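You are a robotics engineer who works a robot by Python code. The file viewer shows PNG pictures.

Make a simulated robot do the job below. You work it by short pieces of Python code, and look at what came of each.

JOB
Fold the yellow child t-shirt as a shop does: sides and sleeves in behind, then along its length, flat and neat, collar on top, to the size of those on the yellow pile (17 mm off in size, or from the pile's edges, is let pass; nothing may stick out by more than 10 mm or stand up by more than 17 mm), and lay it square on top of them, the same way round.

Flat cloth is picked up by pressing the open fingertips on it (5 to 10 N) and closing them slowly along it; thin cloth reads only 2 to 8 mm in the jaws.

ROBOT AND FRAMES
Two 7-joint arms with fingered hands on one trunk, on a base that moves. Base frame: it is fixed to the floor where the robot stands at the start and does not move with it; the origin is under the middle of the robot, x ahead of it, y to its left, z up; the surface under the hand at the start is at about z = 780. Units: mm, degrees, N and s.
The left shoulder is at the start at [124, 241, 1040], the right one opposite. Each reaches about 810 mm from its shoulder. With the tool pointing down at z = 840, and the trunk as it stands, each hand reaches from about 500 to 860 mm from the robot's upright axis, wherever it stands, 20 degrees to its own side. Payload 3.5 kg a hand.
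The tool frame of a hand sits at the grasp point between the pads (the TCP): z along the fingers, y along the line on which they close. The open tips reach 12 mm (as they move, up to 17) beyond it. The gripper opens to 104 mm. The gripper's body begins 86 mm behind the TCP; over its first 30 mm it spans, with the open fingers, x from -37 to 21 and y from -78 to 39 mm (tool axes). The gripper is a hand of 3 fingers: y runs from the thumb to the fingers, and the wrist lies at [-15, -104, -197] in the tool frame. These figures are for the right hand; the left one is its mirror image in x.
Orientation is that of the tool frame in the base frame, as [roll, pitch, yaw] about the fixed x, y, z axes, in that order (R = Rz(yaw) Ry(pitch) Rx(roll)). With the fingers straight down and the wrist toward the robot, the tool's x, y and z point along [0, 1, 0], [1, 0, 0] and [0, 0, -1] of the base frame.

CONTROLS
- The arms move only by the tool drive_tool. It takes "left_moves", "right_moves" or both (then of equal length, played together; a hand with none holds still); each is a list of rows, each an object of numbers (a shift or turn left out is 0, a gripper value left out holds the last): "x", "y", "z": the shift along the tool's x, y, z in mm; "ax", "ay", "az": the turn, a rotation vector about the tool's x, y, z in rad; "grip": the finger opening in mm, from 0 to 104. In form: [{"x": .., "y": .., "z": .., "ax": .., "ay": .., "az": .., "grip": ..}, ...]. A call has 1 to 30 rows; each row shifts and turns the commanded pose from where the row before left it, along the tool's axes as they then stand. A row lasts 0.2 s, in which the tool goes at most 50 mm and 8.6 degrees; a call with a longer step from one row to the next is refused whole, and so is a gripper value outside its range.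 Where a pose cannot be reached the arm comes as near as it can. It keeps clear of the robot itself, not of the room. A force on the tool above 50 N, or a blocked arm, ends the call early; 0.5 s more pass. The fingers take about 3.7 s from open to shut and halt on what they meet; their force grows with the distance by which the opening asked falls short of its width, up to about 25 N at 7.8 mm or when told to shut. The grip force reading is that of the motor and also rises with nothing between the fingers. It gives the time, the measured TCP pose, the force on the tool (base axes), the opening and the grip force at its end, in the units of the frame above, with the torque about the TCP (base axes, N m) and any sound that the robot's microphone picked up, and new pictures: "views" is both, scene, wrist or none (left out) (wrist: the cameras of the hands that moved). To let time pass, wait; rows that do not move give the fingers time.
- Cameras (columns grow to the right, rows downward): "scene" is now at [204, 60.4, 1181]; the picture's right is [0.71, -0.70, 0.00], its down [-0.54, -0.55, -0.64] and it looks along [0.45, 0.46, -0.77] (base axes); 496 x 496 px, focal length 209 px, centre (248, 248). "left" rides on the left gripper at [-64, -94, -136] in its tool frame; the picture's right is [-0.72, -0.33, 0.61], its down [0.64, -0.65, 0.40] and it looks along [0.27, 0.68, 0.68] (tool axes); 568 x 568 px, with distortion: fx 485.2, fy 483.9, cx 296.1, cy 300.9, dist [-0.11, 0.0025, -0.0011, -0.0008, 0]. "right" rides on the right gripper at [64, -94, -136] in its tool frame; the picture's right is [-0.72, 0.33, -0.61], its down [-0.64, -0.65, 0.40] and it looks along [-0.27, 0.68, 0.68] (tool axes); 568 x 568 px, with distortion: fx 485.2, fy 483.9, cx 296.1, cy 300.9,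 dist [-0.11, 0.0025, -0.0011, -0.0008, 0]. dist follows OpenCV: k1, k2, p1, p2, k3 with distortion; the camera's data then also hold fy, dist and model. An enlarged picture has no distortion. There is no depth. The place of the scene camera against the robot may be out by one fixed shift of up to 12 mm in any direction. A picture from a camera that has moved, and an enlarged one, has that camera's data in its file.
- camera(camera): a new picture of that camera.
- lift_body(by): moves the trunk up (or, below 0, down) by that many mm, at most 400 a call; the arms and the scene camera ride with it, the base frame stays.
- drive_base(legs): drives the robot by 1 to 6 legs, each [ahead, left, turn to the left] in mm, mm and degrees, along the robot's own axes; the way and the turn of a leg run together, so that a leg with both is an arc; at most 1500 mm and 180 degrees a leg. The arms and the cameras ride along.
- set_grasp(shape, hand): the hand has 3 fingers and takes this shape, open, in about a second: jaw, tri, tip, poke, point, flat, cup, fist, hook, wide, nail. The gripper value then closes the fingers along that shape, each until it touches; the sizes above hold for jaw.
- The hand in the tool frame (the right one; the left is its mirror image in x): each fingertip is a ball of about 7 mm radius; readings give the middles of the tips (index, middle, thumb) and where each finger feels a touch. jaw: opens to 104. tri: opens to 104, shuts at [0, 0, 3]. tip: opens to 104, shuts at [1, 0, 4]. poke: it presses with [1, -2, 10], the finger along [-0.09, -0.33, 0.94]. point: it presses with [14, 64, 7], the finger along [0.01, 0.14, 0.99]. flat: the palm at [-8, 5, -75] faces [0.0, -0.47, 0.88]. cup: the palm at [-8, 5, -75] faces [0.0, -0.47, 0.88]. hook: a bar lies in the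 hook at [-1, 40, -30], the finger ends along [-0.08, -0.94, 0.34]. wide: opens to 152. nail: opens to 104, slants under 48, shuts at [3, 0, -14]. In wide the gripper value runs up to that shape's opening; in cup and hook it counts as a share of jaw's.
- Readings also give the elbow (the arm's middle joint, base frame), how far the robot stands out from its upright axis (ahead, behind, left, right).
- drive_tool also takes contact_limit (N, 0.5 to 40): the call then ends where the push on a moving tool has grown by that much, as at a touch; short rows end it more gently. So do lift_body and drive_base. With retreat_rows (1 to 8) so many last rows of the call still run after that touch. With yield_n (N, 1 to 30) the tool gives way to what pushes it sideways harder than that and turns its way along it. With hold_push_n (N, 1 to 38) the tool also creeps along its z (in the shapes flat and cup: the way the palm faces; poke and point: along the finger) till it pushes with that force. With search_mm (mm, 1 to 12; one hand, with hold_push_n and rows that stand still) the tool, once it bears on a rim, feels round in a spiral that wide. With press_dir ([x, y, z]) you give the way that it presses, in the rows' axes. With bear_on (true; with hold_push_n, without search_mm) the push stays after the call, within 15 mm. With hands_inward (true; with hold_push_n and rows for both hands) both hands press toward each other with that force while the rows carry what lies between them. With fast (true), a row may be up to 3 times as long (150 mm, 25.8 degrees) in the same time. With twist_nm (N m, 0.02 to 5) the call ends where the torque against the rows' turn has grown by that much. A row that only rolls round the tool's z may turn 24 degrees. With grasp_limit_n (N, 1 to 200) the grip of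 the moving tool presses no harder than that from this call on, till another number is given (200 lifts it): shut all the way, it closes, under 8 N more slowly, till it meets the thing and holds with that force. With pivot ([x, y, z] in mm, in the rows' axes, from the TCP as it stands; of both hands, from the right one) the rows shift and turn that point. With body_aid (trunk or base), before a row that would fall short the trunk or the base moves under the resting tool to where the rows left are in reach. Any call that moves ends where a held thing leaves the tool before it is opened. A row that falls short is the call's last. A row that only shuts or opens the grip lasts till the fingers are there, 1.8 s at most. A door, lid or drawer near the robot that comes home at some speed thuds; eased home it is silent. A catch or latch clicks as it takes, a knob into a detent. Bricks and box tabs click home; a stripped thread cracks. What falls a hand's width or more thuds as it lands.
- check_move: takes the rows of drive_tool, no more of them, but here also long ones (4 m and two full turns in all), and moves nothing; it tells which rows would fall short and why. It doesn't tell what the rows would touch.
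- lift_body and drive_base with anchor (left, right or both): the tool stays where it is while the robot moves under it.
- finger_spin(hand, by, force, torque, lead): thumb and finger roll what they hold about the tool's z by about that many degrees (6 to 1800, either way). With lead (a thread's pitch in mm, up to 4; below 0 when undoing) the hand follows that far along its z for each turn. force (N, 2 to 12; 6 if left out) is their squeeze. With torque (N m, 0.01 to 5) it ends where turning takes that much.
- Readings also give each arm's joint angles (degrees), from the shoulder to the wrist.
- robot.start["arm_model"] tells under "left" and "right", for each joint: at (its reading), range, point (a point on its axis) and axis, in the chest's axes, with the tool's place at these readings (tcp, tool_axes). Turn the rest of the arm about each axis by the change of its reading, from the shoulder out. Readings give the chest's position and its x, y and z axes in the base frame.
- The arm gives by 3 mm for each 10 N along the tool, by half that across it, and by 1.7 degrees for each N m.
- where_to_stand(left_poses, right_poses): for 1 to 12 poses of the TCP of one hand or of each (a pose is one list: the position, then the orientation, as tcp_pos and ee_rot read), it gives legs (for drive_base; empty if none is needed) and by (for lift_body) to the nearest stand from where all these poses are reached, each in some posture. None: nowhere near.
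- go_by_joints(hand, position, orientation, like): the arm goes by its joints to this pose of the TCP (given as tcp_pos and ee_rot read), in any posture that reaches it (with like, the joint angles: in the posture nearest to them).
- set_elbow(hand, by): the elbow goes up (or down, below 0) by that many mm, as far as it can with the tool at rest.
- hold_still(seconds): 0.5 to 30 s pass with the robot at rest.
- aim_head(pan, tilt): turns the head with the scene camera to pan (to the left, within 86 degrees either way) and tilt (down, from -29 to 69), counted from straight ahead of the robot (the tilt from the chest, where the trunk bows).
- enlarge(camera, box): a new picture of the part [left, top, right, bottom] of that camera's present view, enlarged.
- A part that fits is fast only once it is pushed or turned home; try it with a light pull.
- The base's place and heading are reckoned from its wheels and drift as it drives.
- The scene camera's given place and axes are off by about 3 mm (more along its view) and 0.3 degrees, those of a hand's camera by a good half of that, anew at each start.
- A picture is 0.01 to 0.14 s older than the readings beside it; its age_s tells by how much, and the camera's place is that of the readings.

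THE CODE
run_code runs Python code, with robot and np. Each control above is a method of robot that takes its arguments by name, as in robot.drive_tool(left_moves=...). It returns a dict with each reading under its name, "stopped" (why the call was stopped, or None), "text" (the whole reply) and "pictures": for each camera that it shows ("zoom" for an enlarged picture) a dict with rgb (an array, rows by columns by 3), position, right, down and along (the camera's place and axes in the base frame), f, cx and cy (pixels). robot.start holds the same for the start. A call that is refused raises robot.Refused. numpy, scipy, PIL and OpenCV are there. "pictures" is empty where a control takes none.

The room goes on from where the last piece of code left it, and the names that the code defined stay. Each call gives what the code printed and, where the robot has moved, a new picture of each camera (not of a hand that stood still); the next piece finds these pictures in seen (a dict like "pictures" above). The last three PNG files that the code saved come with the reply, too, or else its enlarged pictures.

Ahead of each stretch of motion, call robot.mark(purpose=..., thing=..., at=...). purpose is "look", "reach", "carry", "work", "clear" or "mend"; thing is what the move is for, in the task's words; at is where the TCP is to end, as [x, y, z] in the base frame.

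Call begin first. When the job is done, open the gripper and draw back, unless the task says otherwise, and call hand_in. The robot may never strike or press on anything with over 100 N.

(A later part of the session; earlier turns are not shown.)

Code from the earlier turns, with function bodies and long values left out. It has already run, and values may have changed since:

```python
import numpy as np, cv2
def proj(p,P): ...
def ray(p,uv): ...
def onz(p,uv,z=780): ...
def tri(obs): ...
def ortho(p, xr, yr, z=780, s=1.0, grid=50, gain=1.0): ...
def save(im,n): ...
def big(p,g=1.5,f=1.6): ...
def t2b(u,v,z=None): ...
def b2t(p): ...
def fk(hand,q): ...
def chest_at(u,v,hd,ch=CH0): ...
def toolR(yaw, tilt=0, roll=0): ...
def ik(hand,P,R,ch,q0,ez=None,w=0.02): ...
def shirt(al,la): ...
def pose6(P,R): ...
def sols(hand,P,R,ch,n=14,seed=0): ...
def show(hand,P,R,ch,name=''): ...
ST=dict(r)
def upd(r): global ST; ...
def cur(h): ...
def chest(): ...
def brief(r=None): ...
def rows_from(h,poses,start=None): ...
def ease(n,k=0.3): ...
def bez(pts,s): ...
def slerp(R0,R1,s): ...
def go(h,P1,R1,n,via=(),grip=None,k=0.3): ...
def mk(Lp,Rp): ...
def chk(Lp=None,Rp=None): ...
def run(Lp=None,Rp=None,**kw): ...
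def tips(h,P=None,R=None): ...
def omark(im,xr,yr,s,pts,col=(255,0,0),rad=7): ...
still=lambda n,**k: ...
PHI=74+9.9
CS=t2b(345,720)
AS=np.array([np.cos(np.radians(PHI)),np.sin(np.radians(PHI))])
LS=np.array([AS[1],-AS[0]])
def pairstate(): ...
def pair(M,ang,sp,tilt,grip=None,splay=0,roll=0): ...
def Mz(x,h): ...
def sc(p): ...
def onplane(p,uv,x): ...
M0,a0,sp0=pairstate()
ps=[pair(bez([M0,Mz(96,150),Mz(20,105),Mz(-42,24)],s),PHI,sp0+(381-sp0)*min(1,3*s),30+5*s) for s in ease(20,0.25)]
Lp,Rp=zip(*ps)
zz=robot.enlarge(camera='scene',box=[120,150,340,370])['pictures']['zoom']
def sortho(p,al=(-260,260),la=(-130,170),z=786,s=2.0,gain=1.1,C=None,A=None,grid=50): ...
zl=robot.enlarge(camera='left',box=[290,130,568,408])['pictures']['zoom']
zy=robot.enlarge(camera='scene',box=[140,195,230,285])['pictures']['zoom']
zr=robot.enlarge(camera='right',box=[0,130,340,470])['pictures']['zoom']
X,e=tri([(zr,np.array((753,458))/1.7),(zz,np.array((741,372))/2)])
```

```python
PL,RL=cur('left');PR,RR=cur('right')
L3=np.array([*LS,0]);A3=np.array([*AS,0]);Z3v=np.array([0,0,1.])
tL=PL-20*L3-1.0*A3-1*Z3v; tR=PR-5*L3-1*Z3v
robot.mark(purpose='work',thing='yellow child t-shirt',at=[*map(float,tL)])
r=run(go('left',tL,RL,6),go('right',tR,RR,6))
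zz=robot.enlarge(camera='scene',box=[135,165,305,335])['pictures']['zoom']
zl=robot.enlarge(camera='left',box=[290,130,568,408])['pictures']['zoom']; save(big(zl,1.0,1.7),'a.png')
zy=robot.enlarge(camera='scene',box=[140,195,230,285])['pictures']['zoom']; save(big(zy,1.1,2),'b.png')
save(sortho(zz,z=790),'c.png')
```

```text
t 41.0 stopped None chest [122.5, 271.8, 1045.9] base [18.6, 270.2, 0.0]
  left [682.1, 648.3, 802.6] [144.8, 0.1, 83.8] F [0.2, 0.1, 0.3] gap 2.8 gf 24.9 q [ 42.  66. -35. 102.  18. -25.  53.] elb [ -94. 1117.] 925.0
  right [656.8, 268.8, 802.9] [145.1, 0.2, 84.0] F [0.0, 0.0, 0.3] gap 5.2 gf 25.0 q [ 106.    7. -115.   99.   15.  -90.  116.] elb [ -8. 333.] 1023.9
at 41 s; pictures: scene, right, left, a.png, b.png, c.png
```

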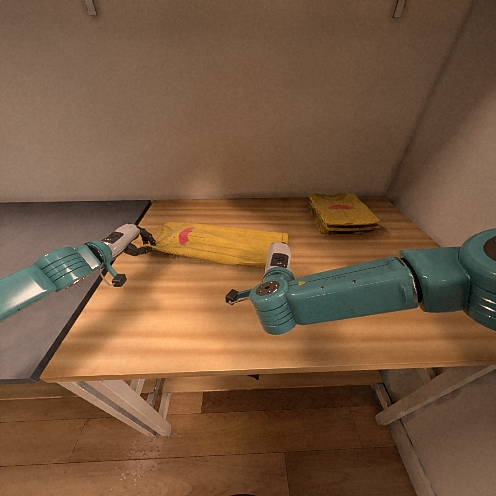

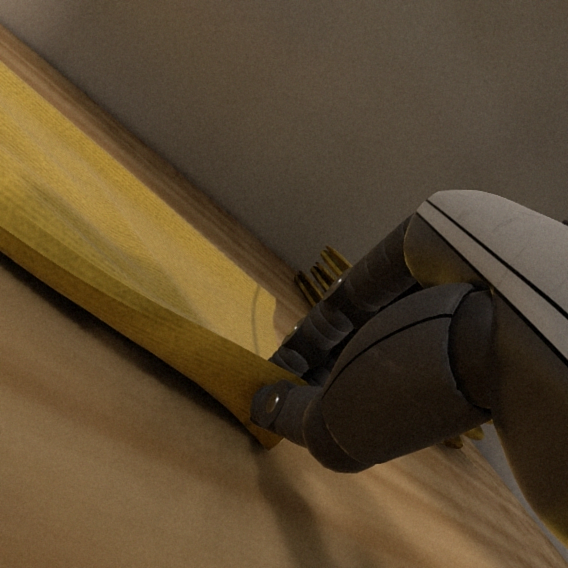

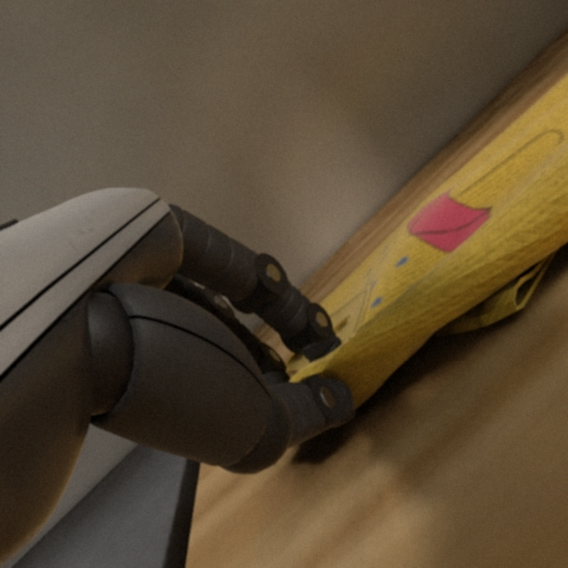

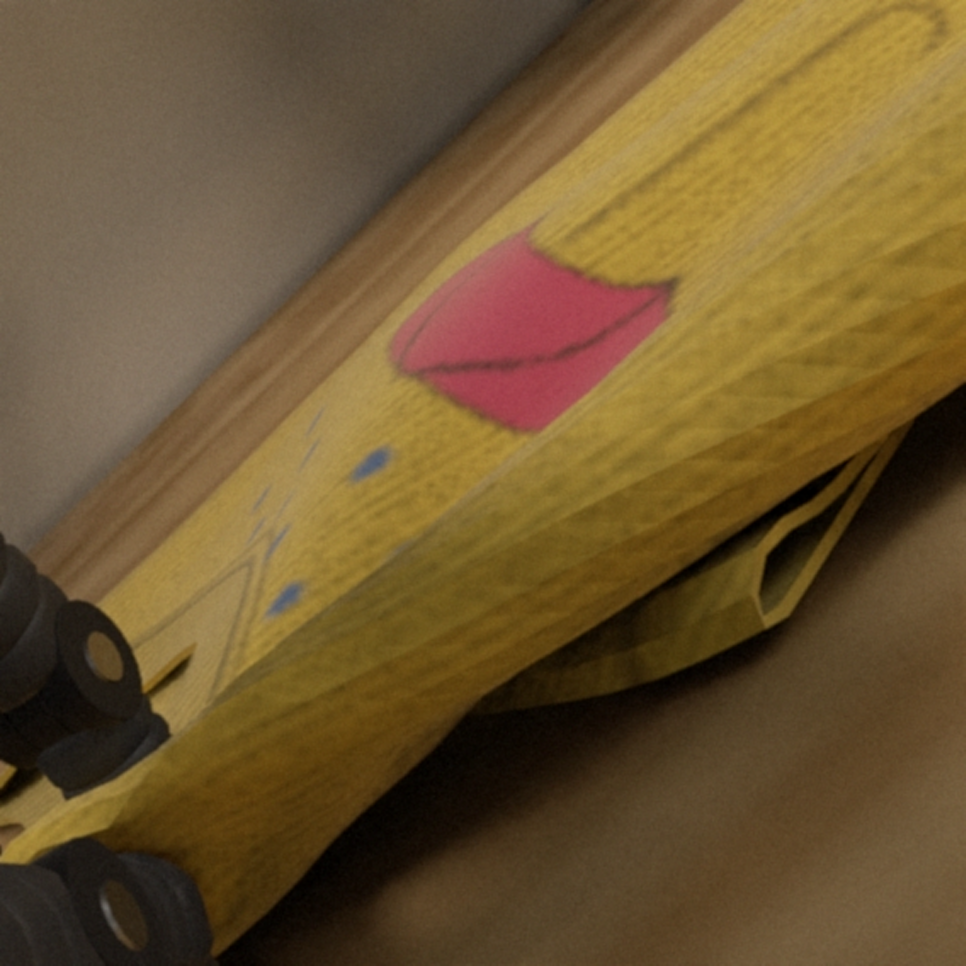

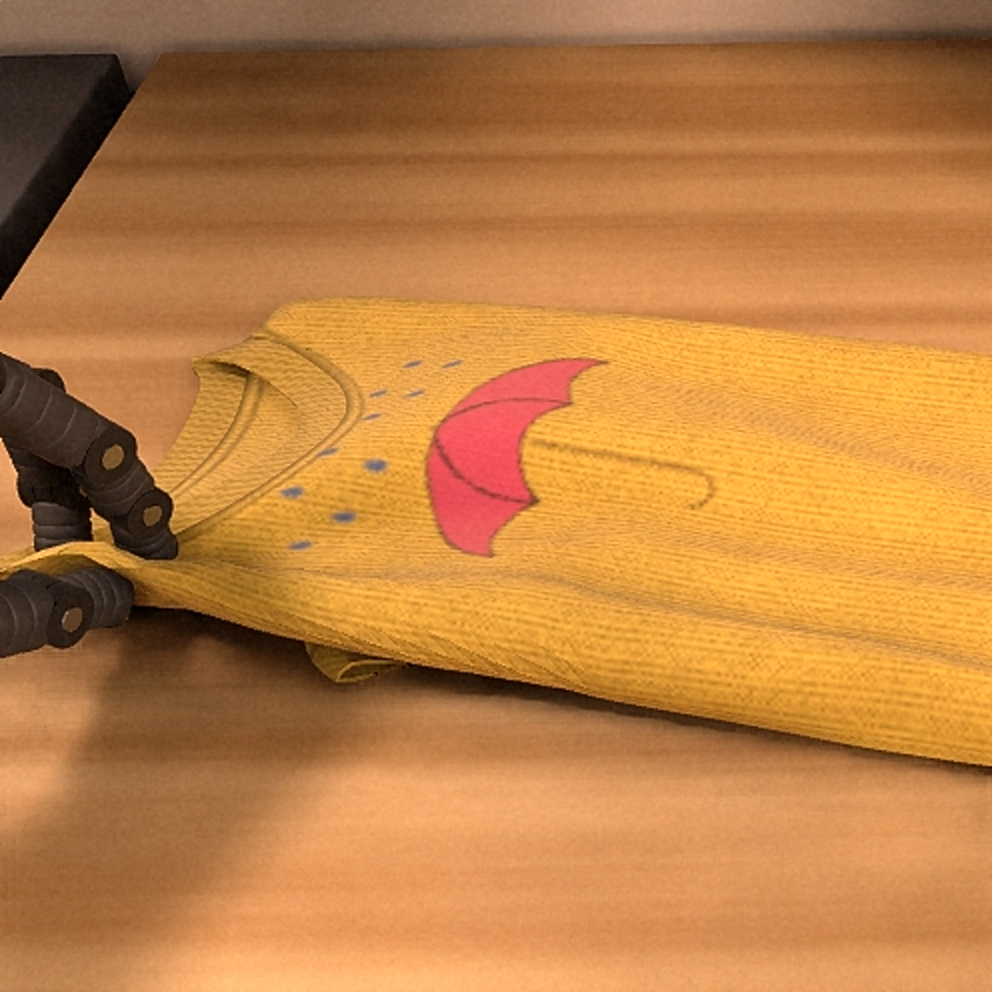

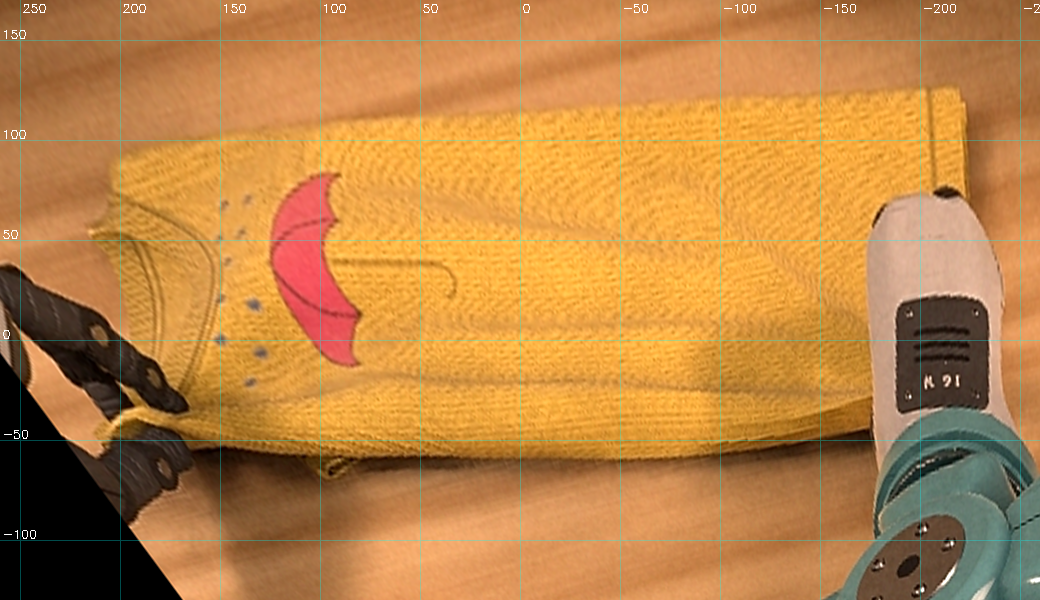

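```python
M0,a0,sp0=pairstate(); print(M0,a0,sp0)
CS_old,AS_old=CS.copy(),AS.copy()
PHI=a0; AS=np.array([np.cos(np.radians(PHI)),np.sin(np.radians(PHI))]); LS=np.array([AS[1],-AS[0]])
CS=M0[:2]+10*AS+42*LS
ps=[pair(bez([M0,Mz(10,100),Mz(96,186)],s),PHI,sp0+(380.5-sp0)*min(1,3*s),35-5*s) for s in ease(15,0.3)]
Lp,Rp=zip(*ps)
robot.mark(purpose='mend',thing='yellow child t-shirt',at=[*map(float,Lp[-1][0])])
r=run(Lp,Rp)
zz=robot.enlarge(camera='scene',box=[120,130,320,330])['pictures']['zoom']; save(big(zz,1.1,2),'a.png')
zy=robot.enlarge(camera='scene',box=[150,180,240,270])['pictures']['zoom']; save(big(zy,1.1,2),'b.png')
save(sortho(zz,z=783),'c.png')
print(ST['left_fingertips'],ST['right_fingertips'])
```

```text
[669.5 458.5 802.8] 86.18592516570963 380.3423983728345
t 44.2 stopped None chest [122.7, 271.7, 1045.7] base [18.7, 270.2, 0.0]
  left [819.6, 639.9, 966.9] [149.9, 0.0, 86.2] F [-0.5, 0.0, -0.4] gap 2.8 gf 25.2 q [ 90.  44. -49.  67.  53. -46.  14.] elb [  37. 1019.] 993.0
  right [793.8, 258.9, 966.5] [149.7, -0.2, 86.0] F [-0.2, -0.3, -0.2] gap 5.2 gf 25.0 q [ 120.    5. -102.   67.   39.  -64.   84.] elb [-12. 343.] 1101.0
[[-11.4, 9.6, 4.5], [12.6, 6.6, 1.9], [-5.7, -5.1, 1.6]] [[1.5, 10.8, 3.0], [-10.7, 9.5, 3.1], [-0.8, -4.4, 0.7]]
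at 45 s; pictures: scene, right, left, a.png, b.png, c.png
```

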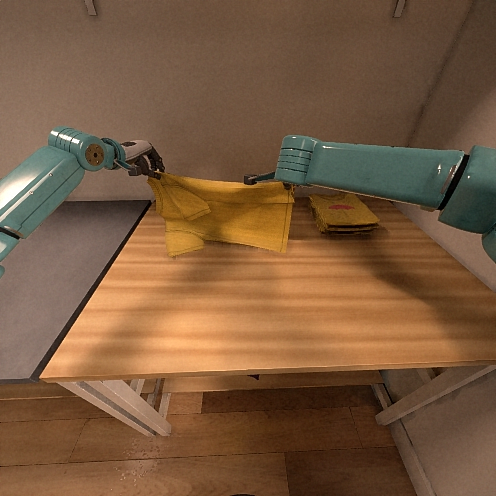

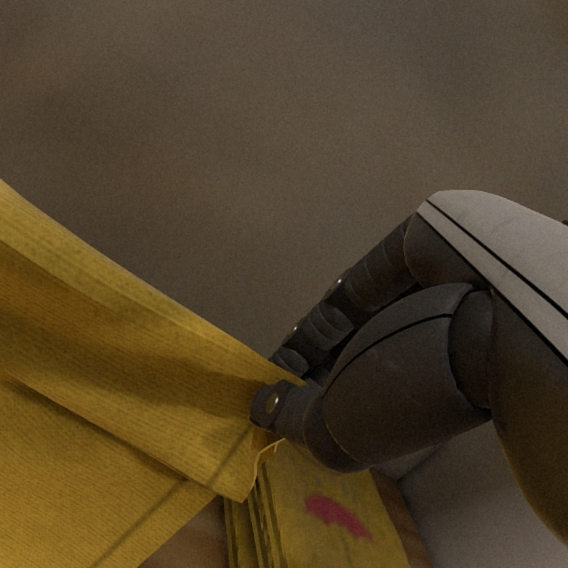

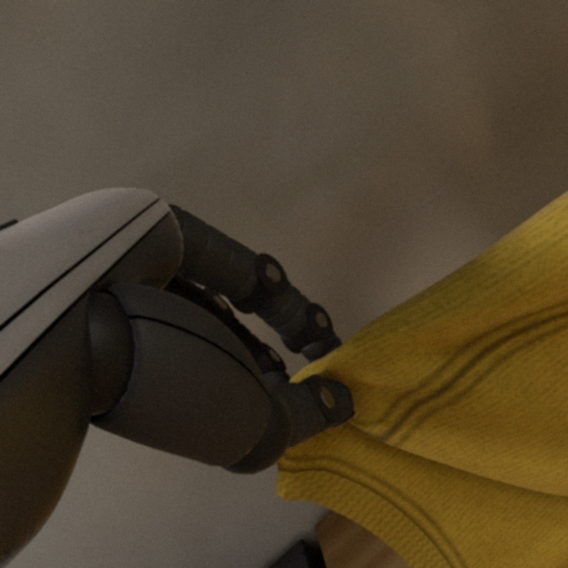

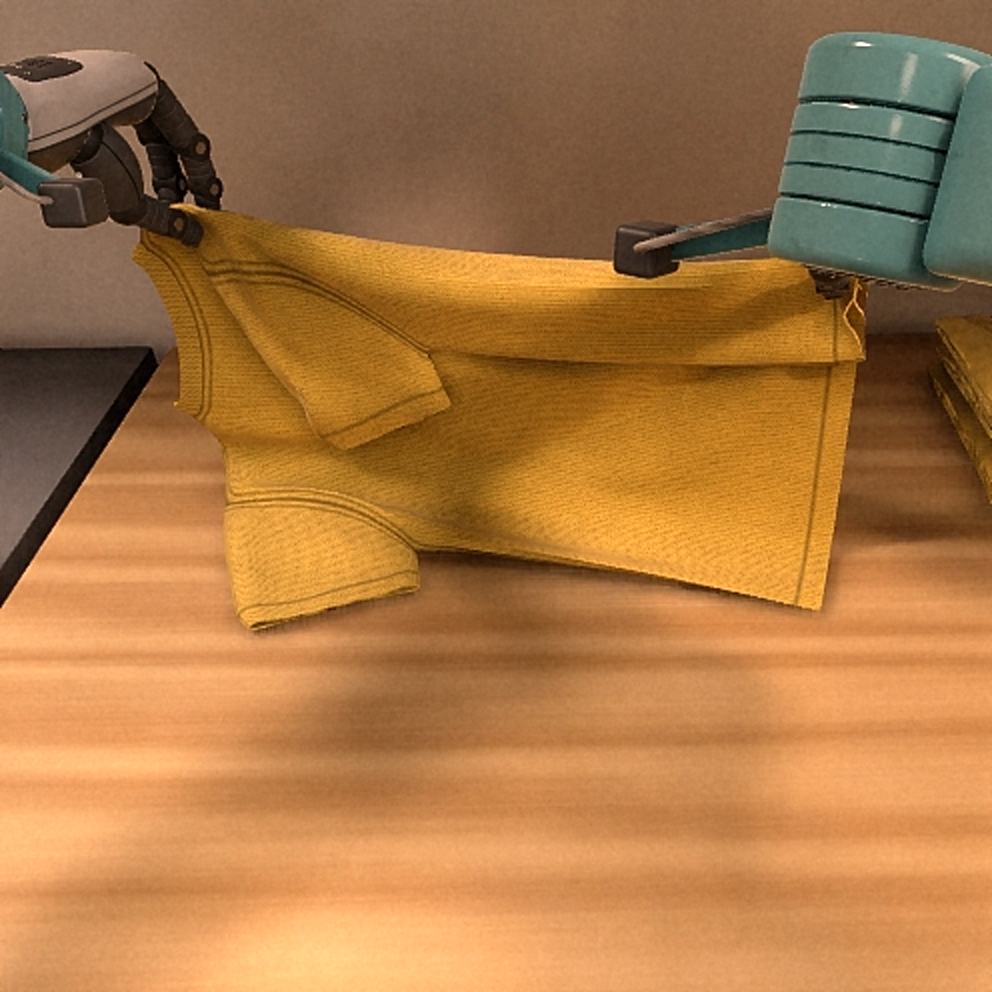

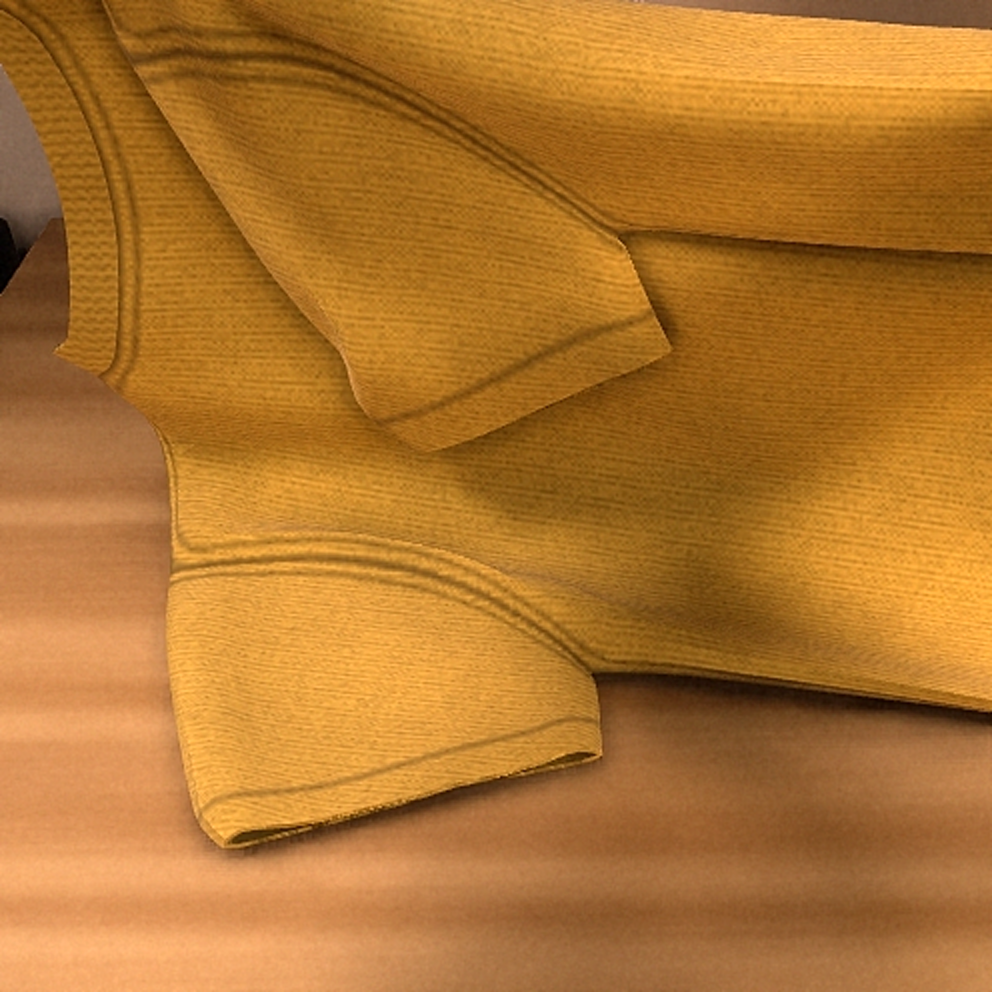

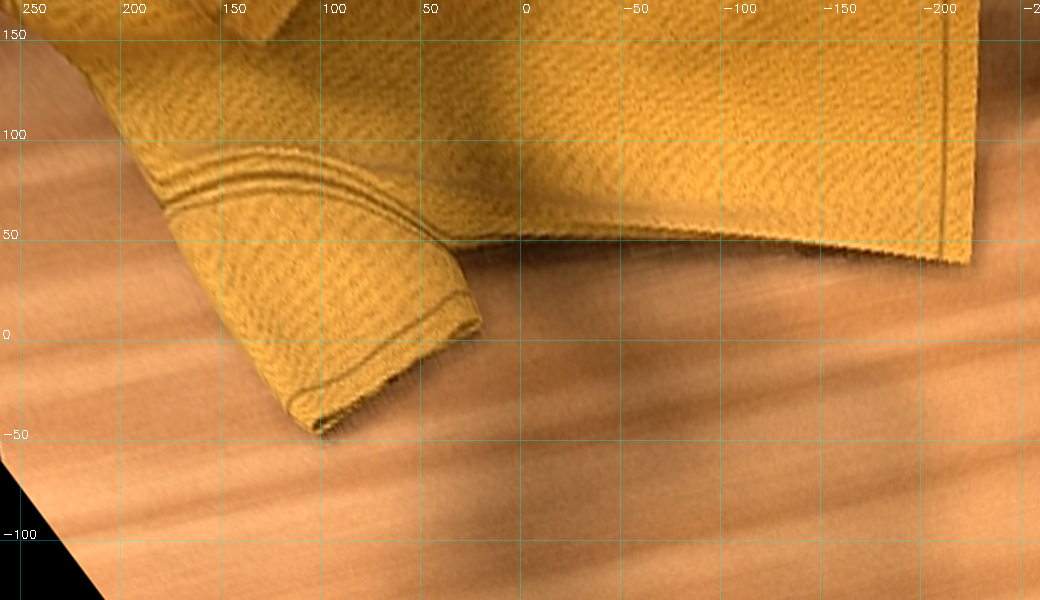

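```python
for n,uv in dict(tip2=(428,451),tip2top=(378,422),kink=(344,356),under2=(672,350),pit2=(622,237),sh2=(140,70),colF=(54,350),neckF=(110,380),valley=(165,435)).items():
    print(n,[sc(onplane(zy,np.array(uv)/2,x)) for x in(80,95,110,125)])
for n,uv in dict(tip1=(228,847),under1=(602,755),pit1=(597,672),sh1=(172,573)).items():
    print(n,sc(onz(zy,np.array(uv)/2,783)))
print('hem1',sc(onz(zz,np.array((822,611))/2,783)))
print(sc(cur('left')[0]),sc(cur('right')[0]))
```

```text
tip2 [array([92.2, 80. , 48.4]), array([100.9,  95. ,  37.8]), array([109.6, 110. ,  27.3]), array([118.3, 125. ,  16.7])]
tip2top [array([106.2,  80. ,  56.6]), array([115.3,  95. ,  46.2]), array([124.4, 110. ,  35.9]), array([133.5, 125. ,  25.6])]
kink [array([112.2,  80. ,  77.9]), array([121.4,  95. ,  68.1]), array([130.7, 110. ,  58.4]), array([140. , 125. ,  48.7])]
under2 [array([11.9, 80. , 91.7]), array([18.3, 95. , 82.3]), array([ 24.7, 110. ,  73. ]), array([ 31.1, 125. ,  63.7])]
pit2 [array([ 21.9,  80. , 124.9]), array([ 28.6,  95. , 116.5]), array([ 35.3, 110. , 108.2]), array([ 42. , 125. ,  99.8])]
sh2 [array([152.4,  80. , 160. ]), array([162.8,  95. , 152.7]), array([173.2, 110. , 145.3]), array([183.6, 125. , 137.9])]
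colF [array([206.2,  80. ,  68.7]), array([218.2,  95. ,  58.7]), array([230.2, 110. ,  48.7]), array([242.1, 125. ,  38.8])]
neckF [array([190.6,  80. ,  60.4]), array([202.1,  95. ,  50.2]), array([213.7, 110. ,  40. ]), array([225.2, 125. ,  29.7])]
valley [array([177.7,  80. ,  42.9]), array([188.9,  95. ,  32.2]), array([200. , 110. ,  21.5]), array([211.2, 125. ,  10.8])]
tip1 [101.7 -46.6   3. ]
under1 [18.   9.2  3. ]
pit1 [32.8 44.3  3. ]
sh1 [178.   64.4   3. ]
hem1 [-226.7   37.6    3. ]
[180.9  95.8 186.9] [-200.9   95.4  186.5]
at 45 s; pictures: none, as the robot has not moved
```

```python
from scipy.interpolate import CubicSpline
def spl(pts):
    pts=np.array(pts,float); t=np.r_[0,np.cumsum(np.linalg.norm(np.diff(pts,axis=0),axis=1))]; return CubicSpline(t/t[-1],pts,bc_type='natural')
M0,a0,sp0=pairstate()
f=spl([M0,Mz(94,173),Mz(84,162),Mz(61,146),Mz(31,120),Mz(1,90),Mz(-29,57),Mz(-58,22)])
ps=[pair(f(s),PHI,381,30+5*s) for s in ease(20,0.25)]
Lp,Rp=zip(*ps)
robot.mark(purpose='mend',thing='yellow child t-shirt',at=[*map(float,Lp[-1][0])])
r=run(Lp,Rp)
zz=robot.enlarge(camera='scene',box=[135,165,305,335])['pictures']['zoom']
zl=robot.enlarge(camera='left',box=[290,130,568,408])['pictures']['zoom']; save(big(zl,1.0,1.7),'a.png')
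zy=robot.enlarge(camera='scene',box=[140,195,230,285])['pictures']['zoom']; save(big(zy,1.1,2),'b.png')
save(sortho(zz,z=790),'c.png')
```

```text
t 49.7 stopped None chest [122.7, 271.8, 1045.6] base [18.6, 270.2, 0.0]
  left [665.6, 649.4, 801.9] [145.2, 0.0, 86.5] F [-0.1, 0.1, 0.2] gap 2.8 gf 25.0 q [ 38.  68. -33. 108.  11. -29.  61.] elb [-105. 1125.] 929.0
  right [639.9, 269.4, 802.1] [145.6, 0.1, 86.5] F [0.0, -0.3, 0.3] gap 5.2 gf 24.6 q [ 106.    8. -116.  104.   14.  -91.  117.] elb [-10. 324.] 1026.0
at 50 s; pictures: scene, right, left, a.png, b.png, c.png
```

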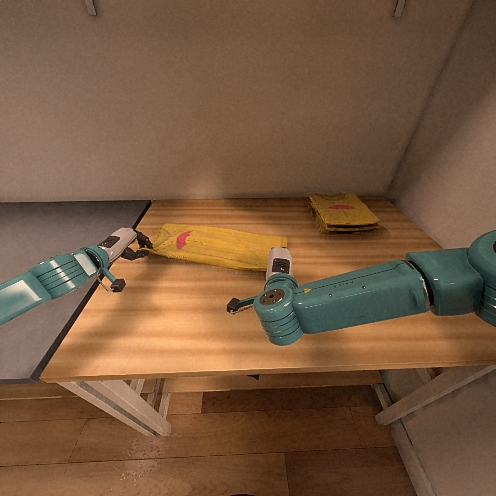

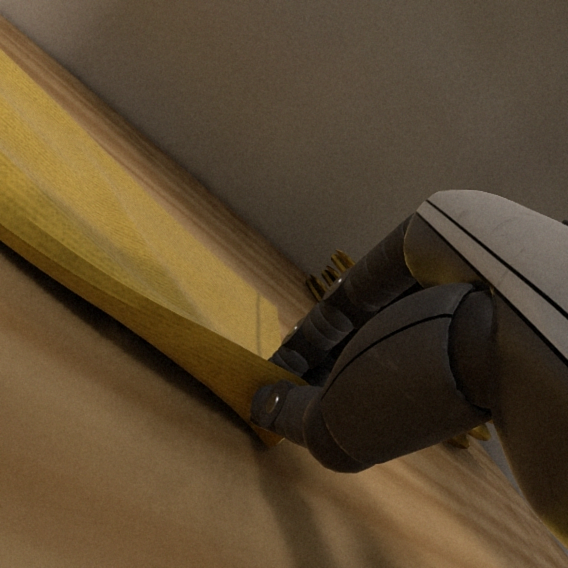

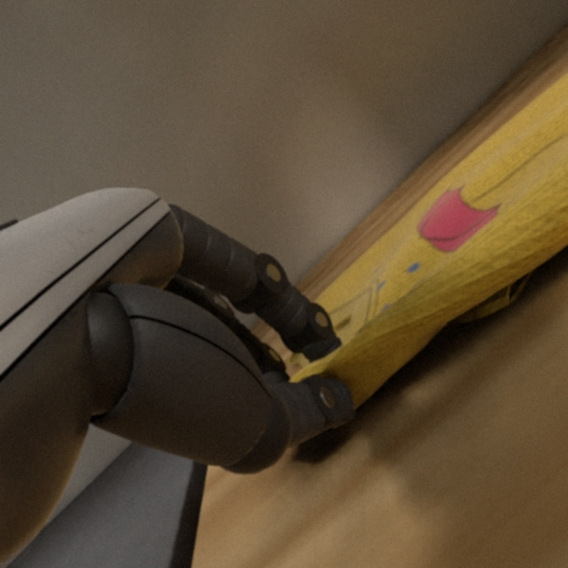

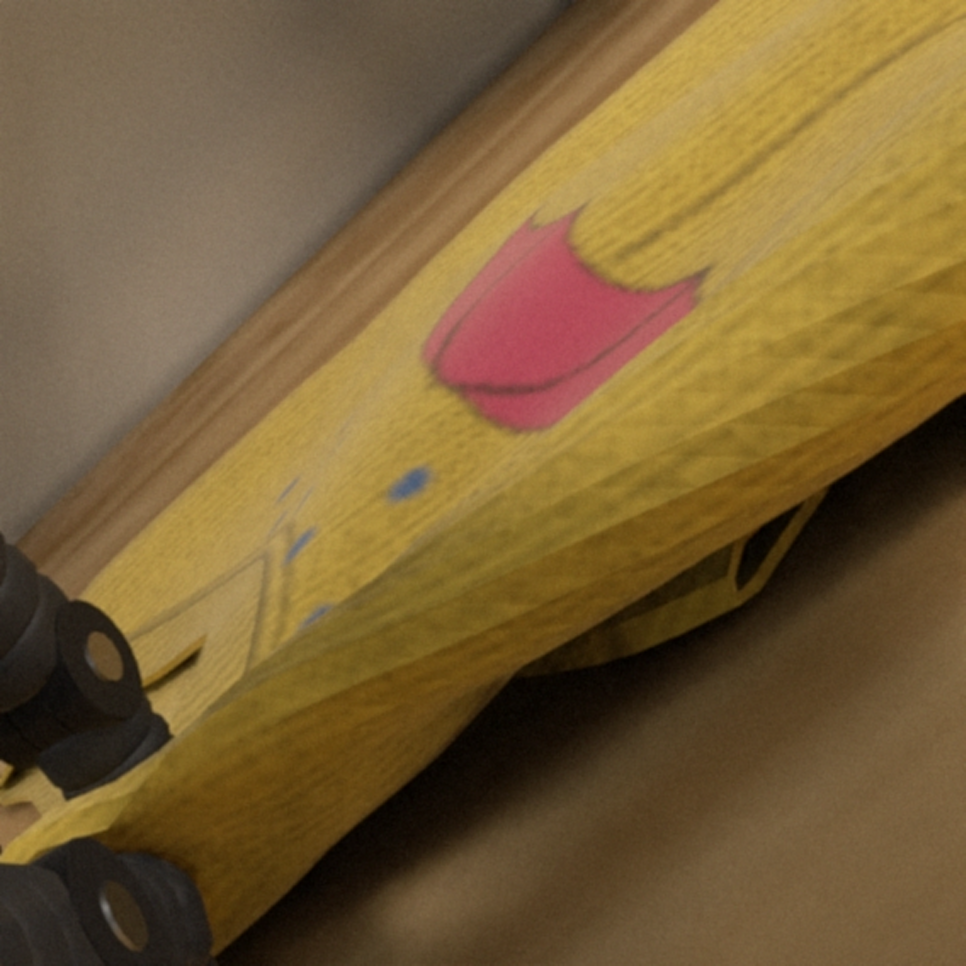

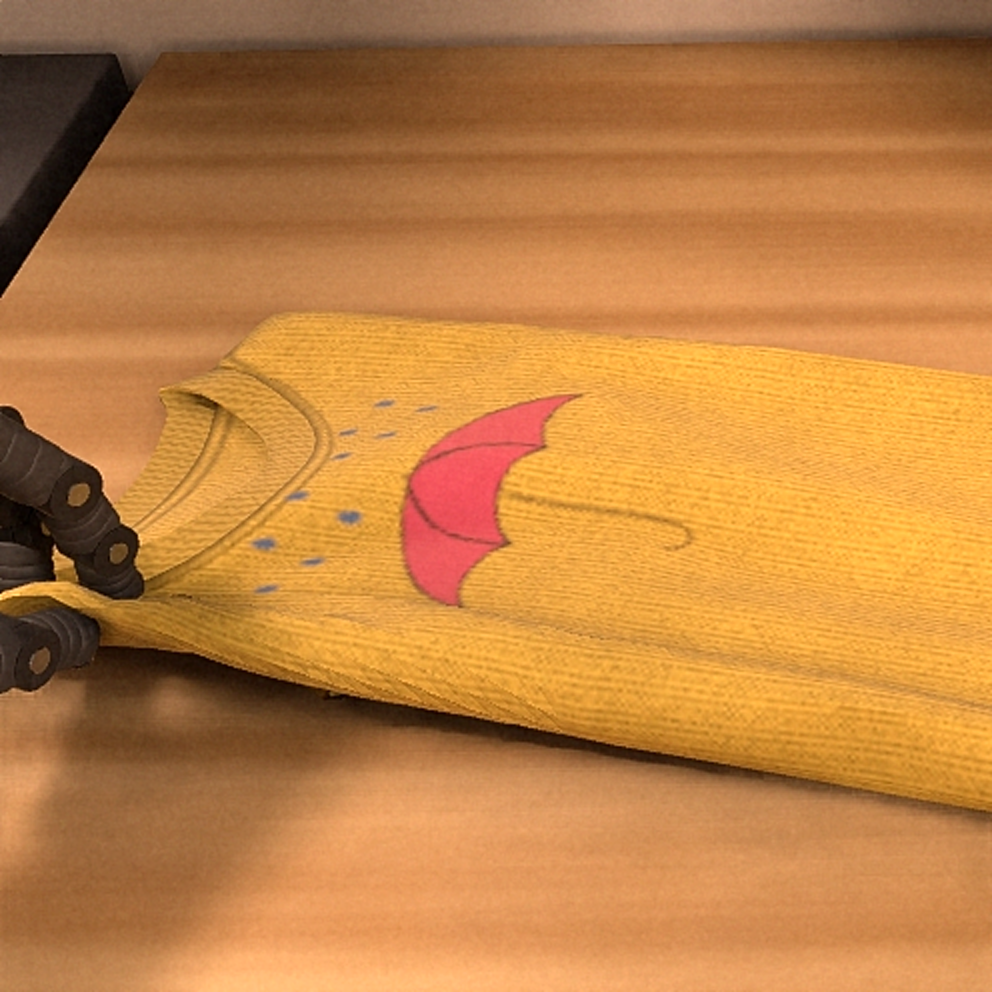

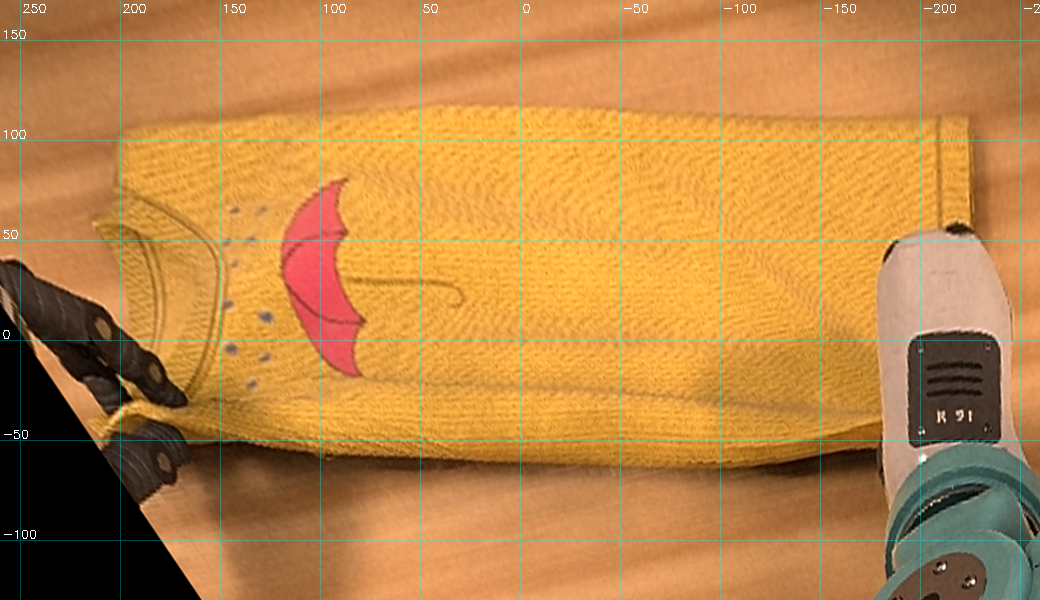

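```python
M0,a0,sp0=pairstate()
ps=[pair(M0+[0,0,1],PHI,sp0,35,14),pair(M0+[0,0,2],PHI,sp0,35,20),pair(M0+[0,0,2],PHI,sp0,35,24),pair(M0+[0,0,2],PHI,sp0,35,24),pair(M0+[0,0,2],PHI,sp0,35,24)]
L3=np.array([*LS,0]);A3=np.array([*AS,0])
for s in ease(12,0.35):
    ps.append(pair(bez([M0+[0,0,2],M0-45*L3+[0,0,4],M0-62*L3+[0,0,25],M0-62*L3+[0,0,110]],s),PHI,sp0,35-25*max(0,(s-0.4)/0.6),24+40*max(0,(s-0.5)/0.5)))
Lp,Rp=zip(*ps)
robot.mark(purpose='clear',thing='yellow child t-shirt',at=[*map(float,Lp[-1][0])])
r=run(Lp,Rp)
zz=robot.enlarge(camera='scene',box=[135,165,305,335])['pictures']['zoom']; save(big(zz,1.1,2),'a.png')
save(sortho(zz,z=790),'c.png')
```

```text
t 54.1 stopped None chest [122.3, 271.8, 1046.5] base [18.6, 270.2, 0.0]
  left [603.5, 653.4, 911.5] [170.1, 0.5, 86.1] F [-0.2, 0.0, -0.5] gap 62.8 gf 0.0 q [ 63.  73. -29. 113.  64. -70.  29.] elb [ -81. 1131.] 988.0
  right [578.0, 273.8, 912.3] [169.6, -0.2, 86.1] F [-0.2, -0.4, -0.5] gap 62.6 gf 0.0 q [117.  14. -91. 109.  53. -95.  98.] elb [-21. 301.] 1094.0
at 54 s; pictures: scene, right, left, a.png, c.png
```

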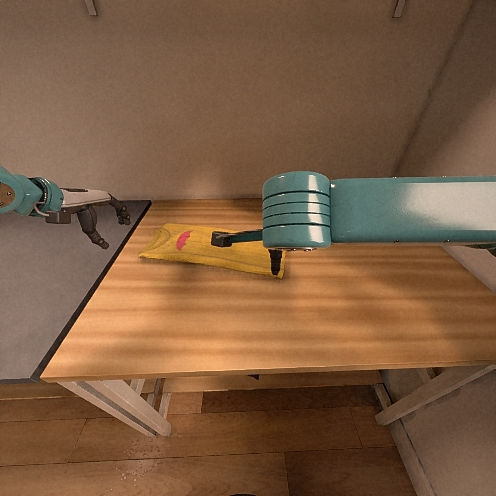

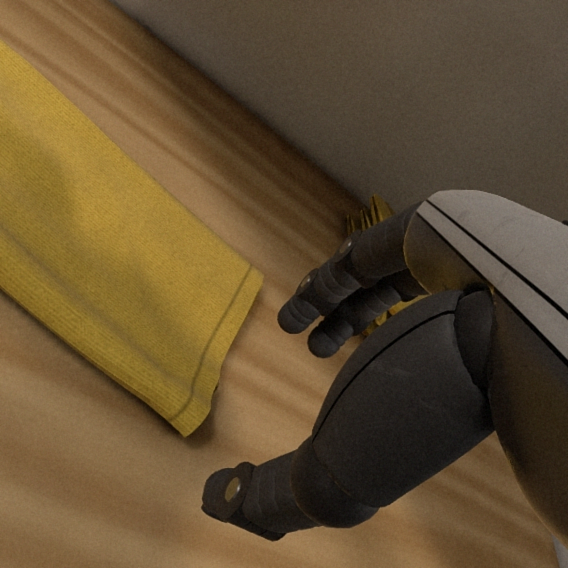

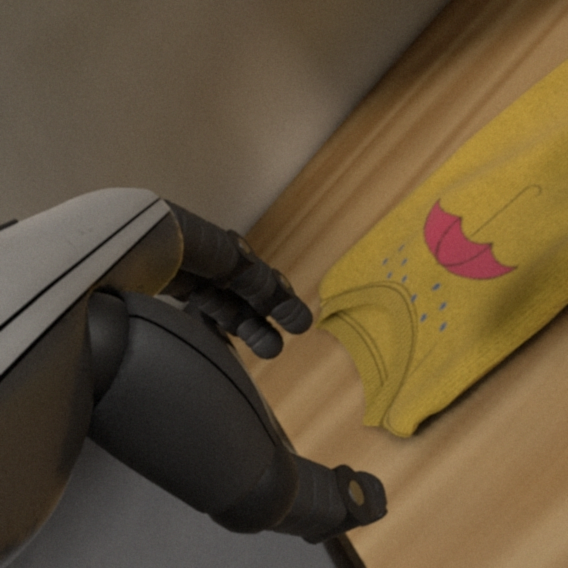

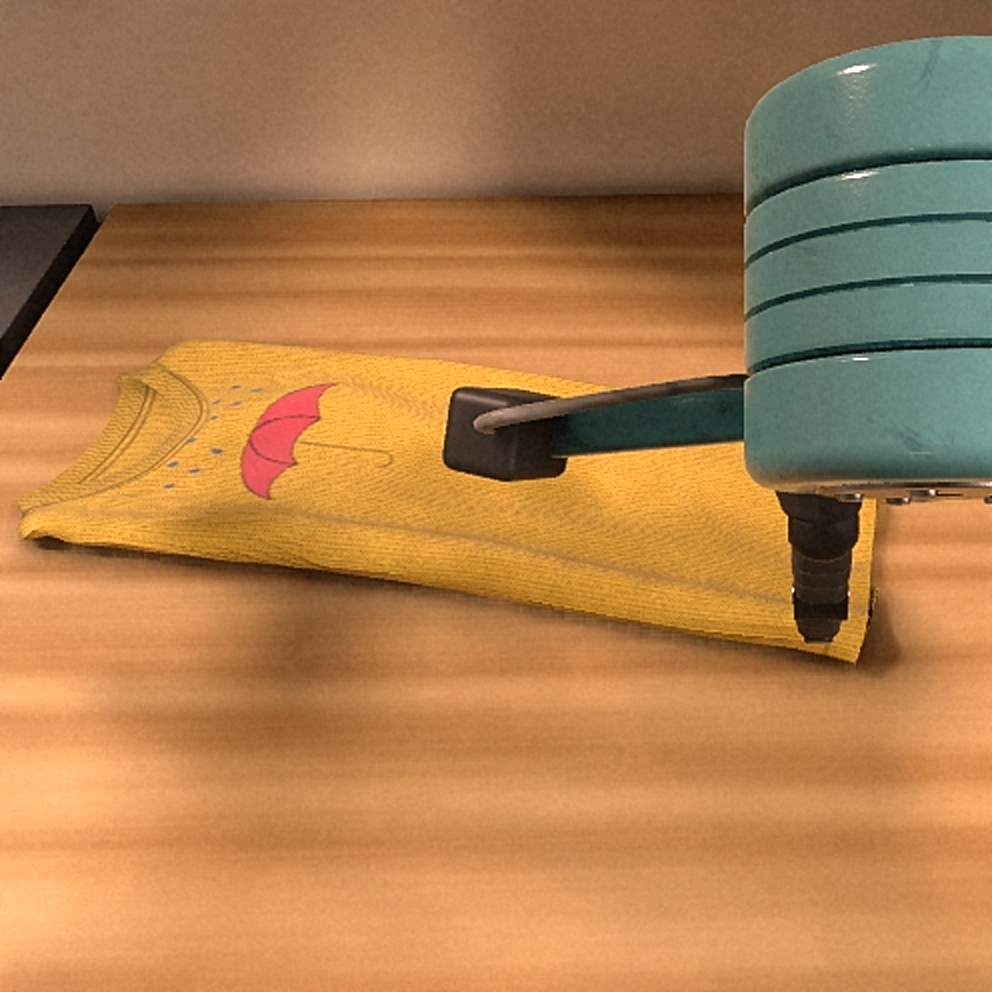

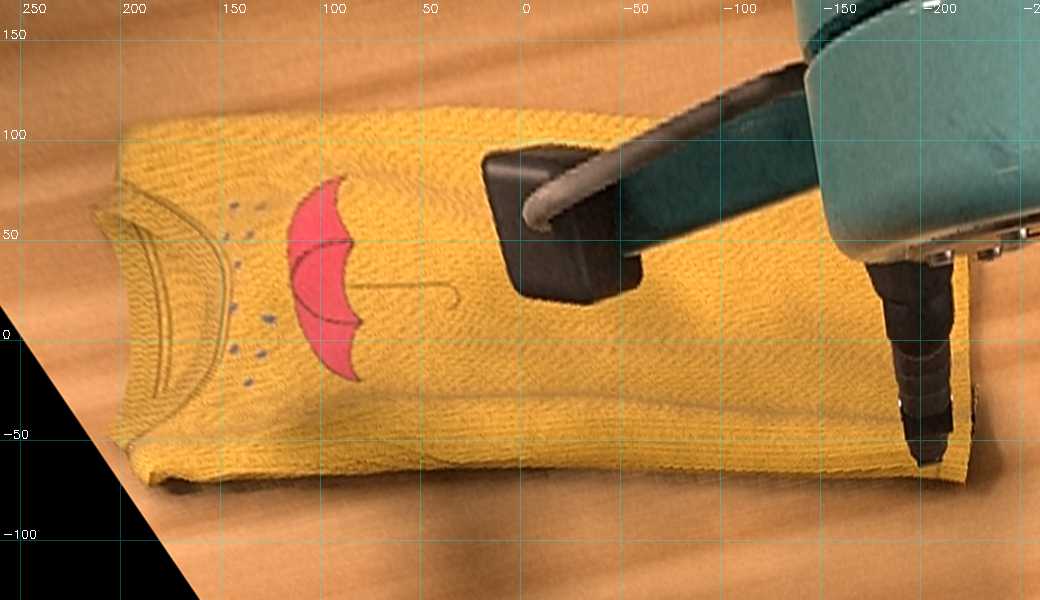

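```python
zl=robot.enlarge(camera='left',box=[278,160,568,450])['pictures']['zoom']
zr=robot.enlarge(camera='right',box=[0,160,300,460])['pictures']['zoom']
save(np.hstack([big(zl,1.2,1.4),big(zr,1.3,1.4)]),'a.png')
save(np.vstack([sortho(seen['left'],la=(-100,140),z=790,gain=1.3),sortho(seen['right'],la=(-100,140),z=790,gain=1.4)]),'b.png')
print(sc(zl['position']),sc(zr['position']))
```

```text
[ 117.6 -237.2  249.1] [-136.9 -237.9  249.4]
at 54 s; pictures: a.png, b.png
```

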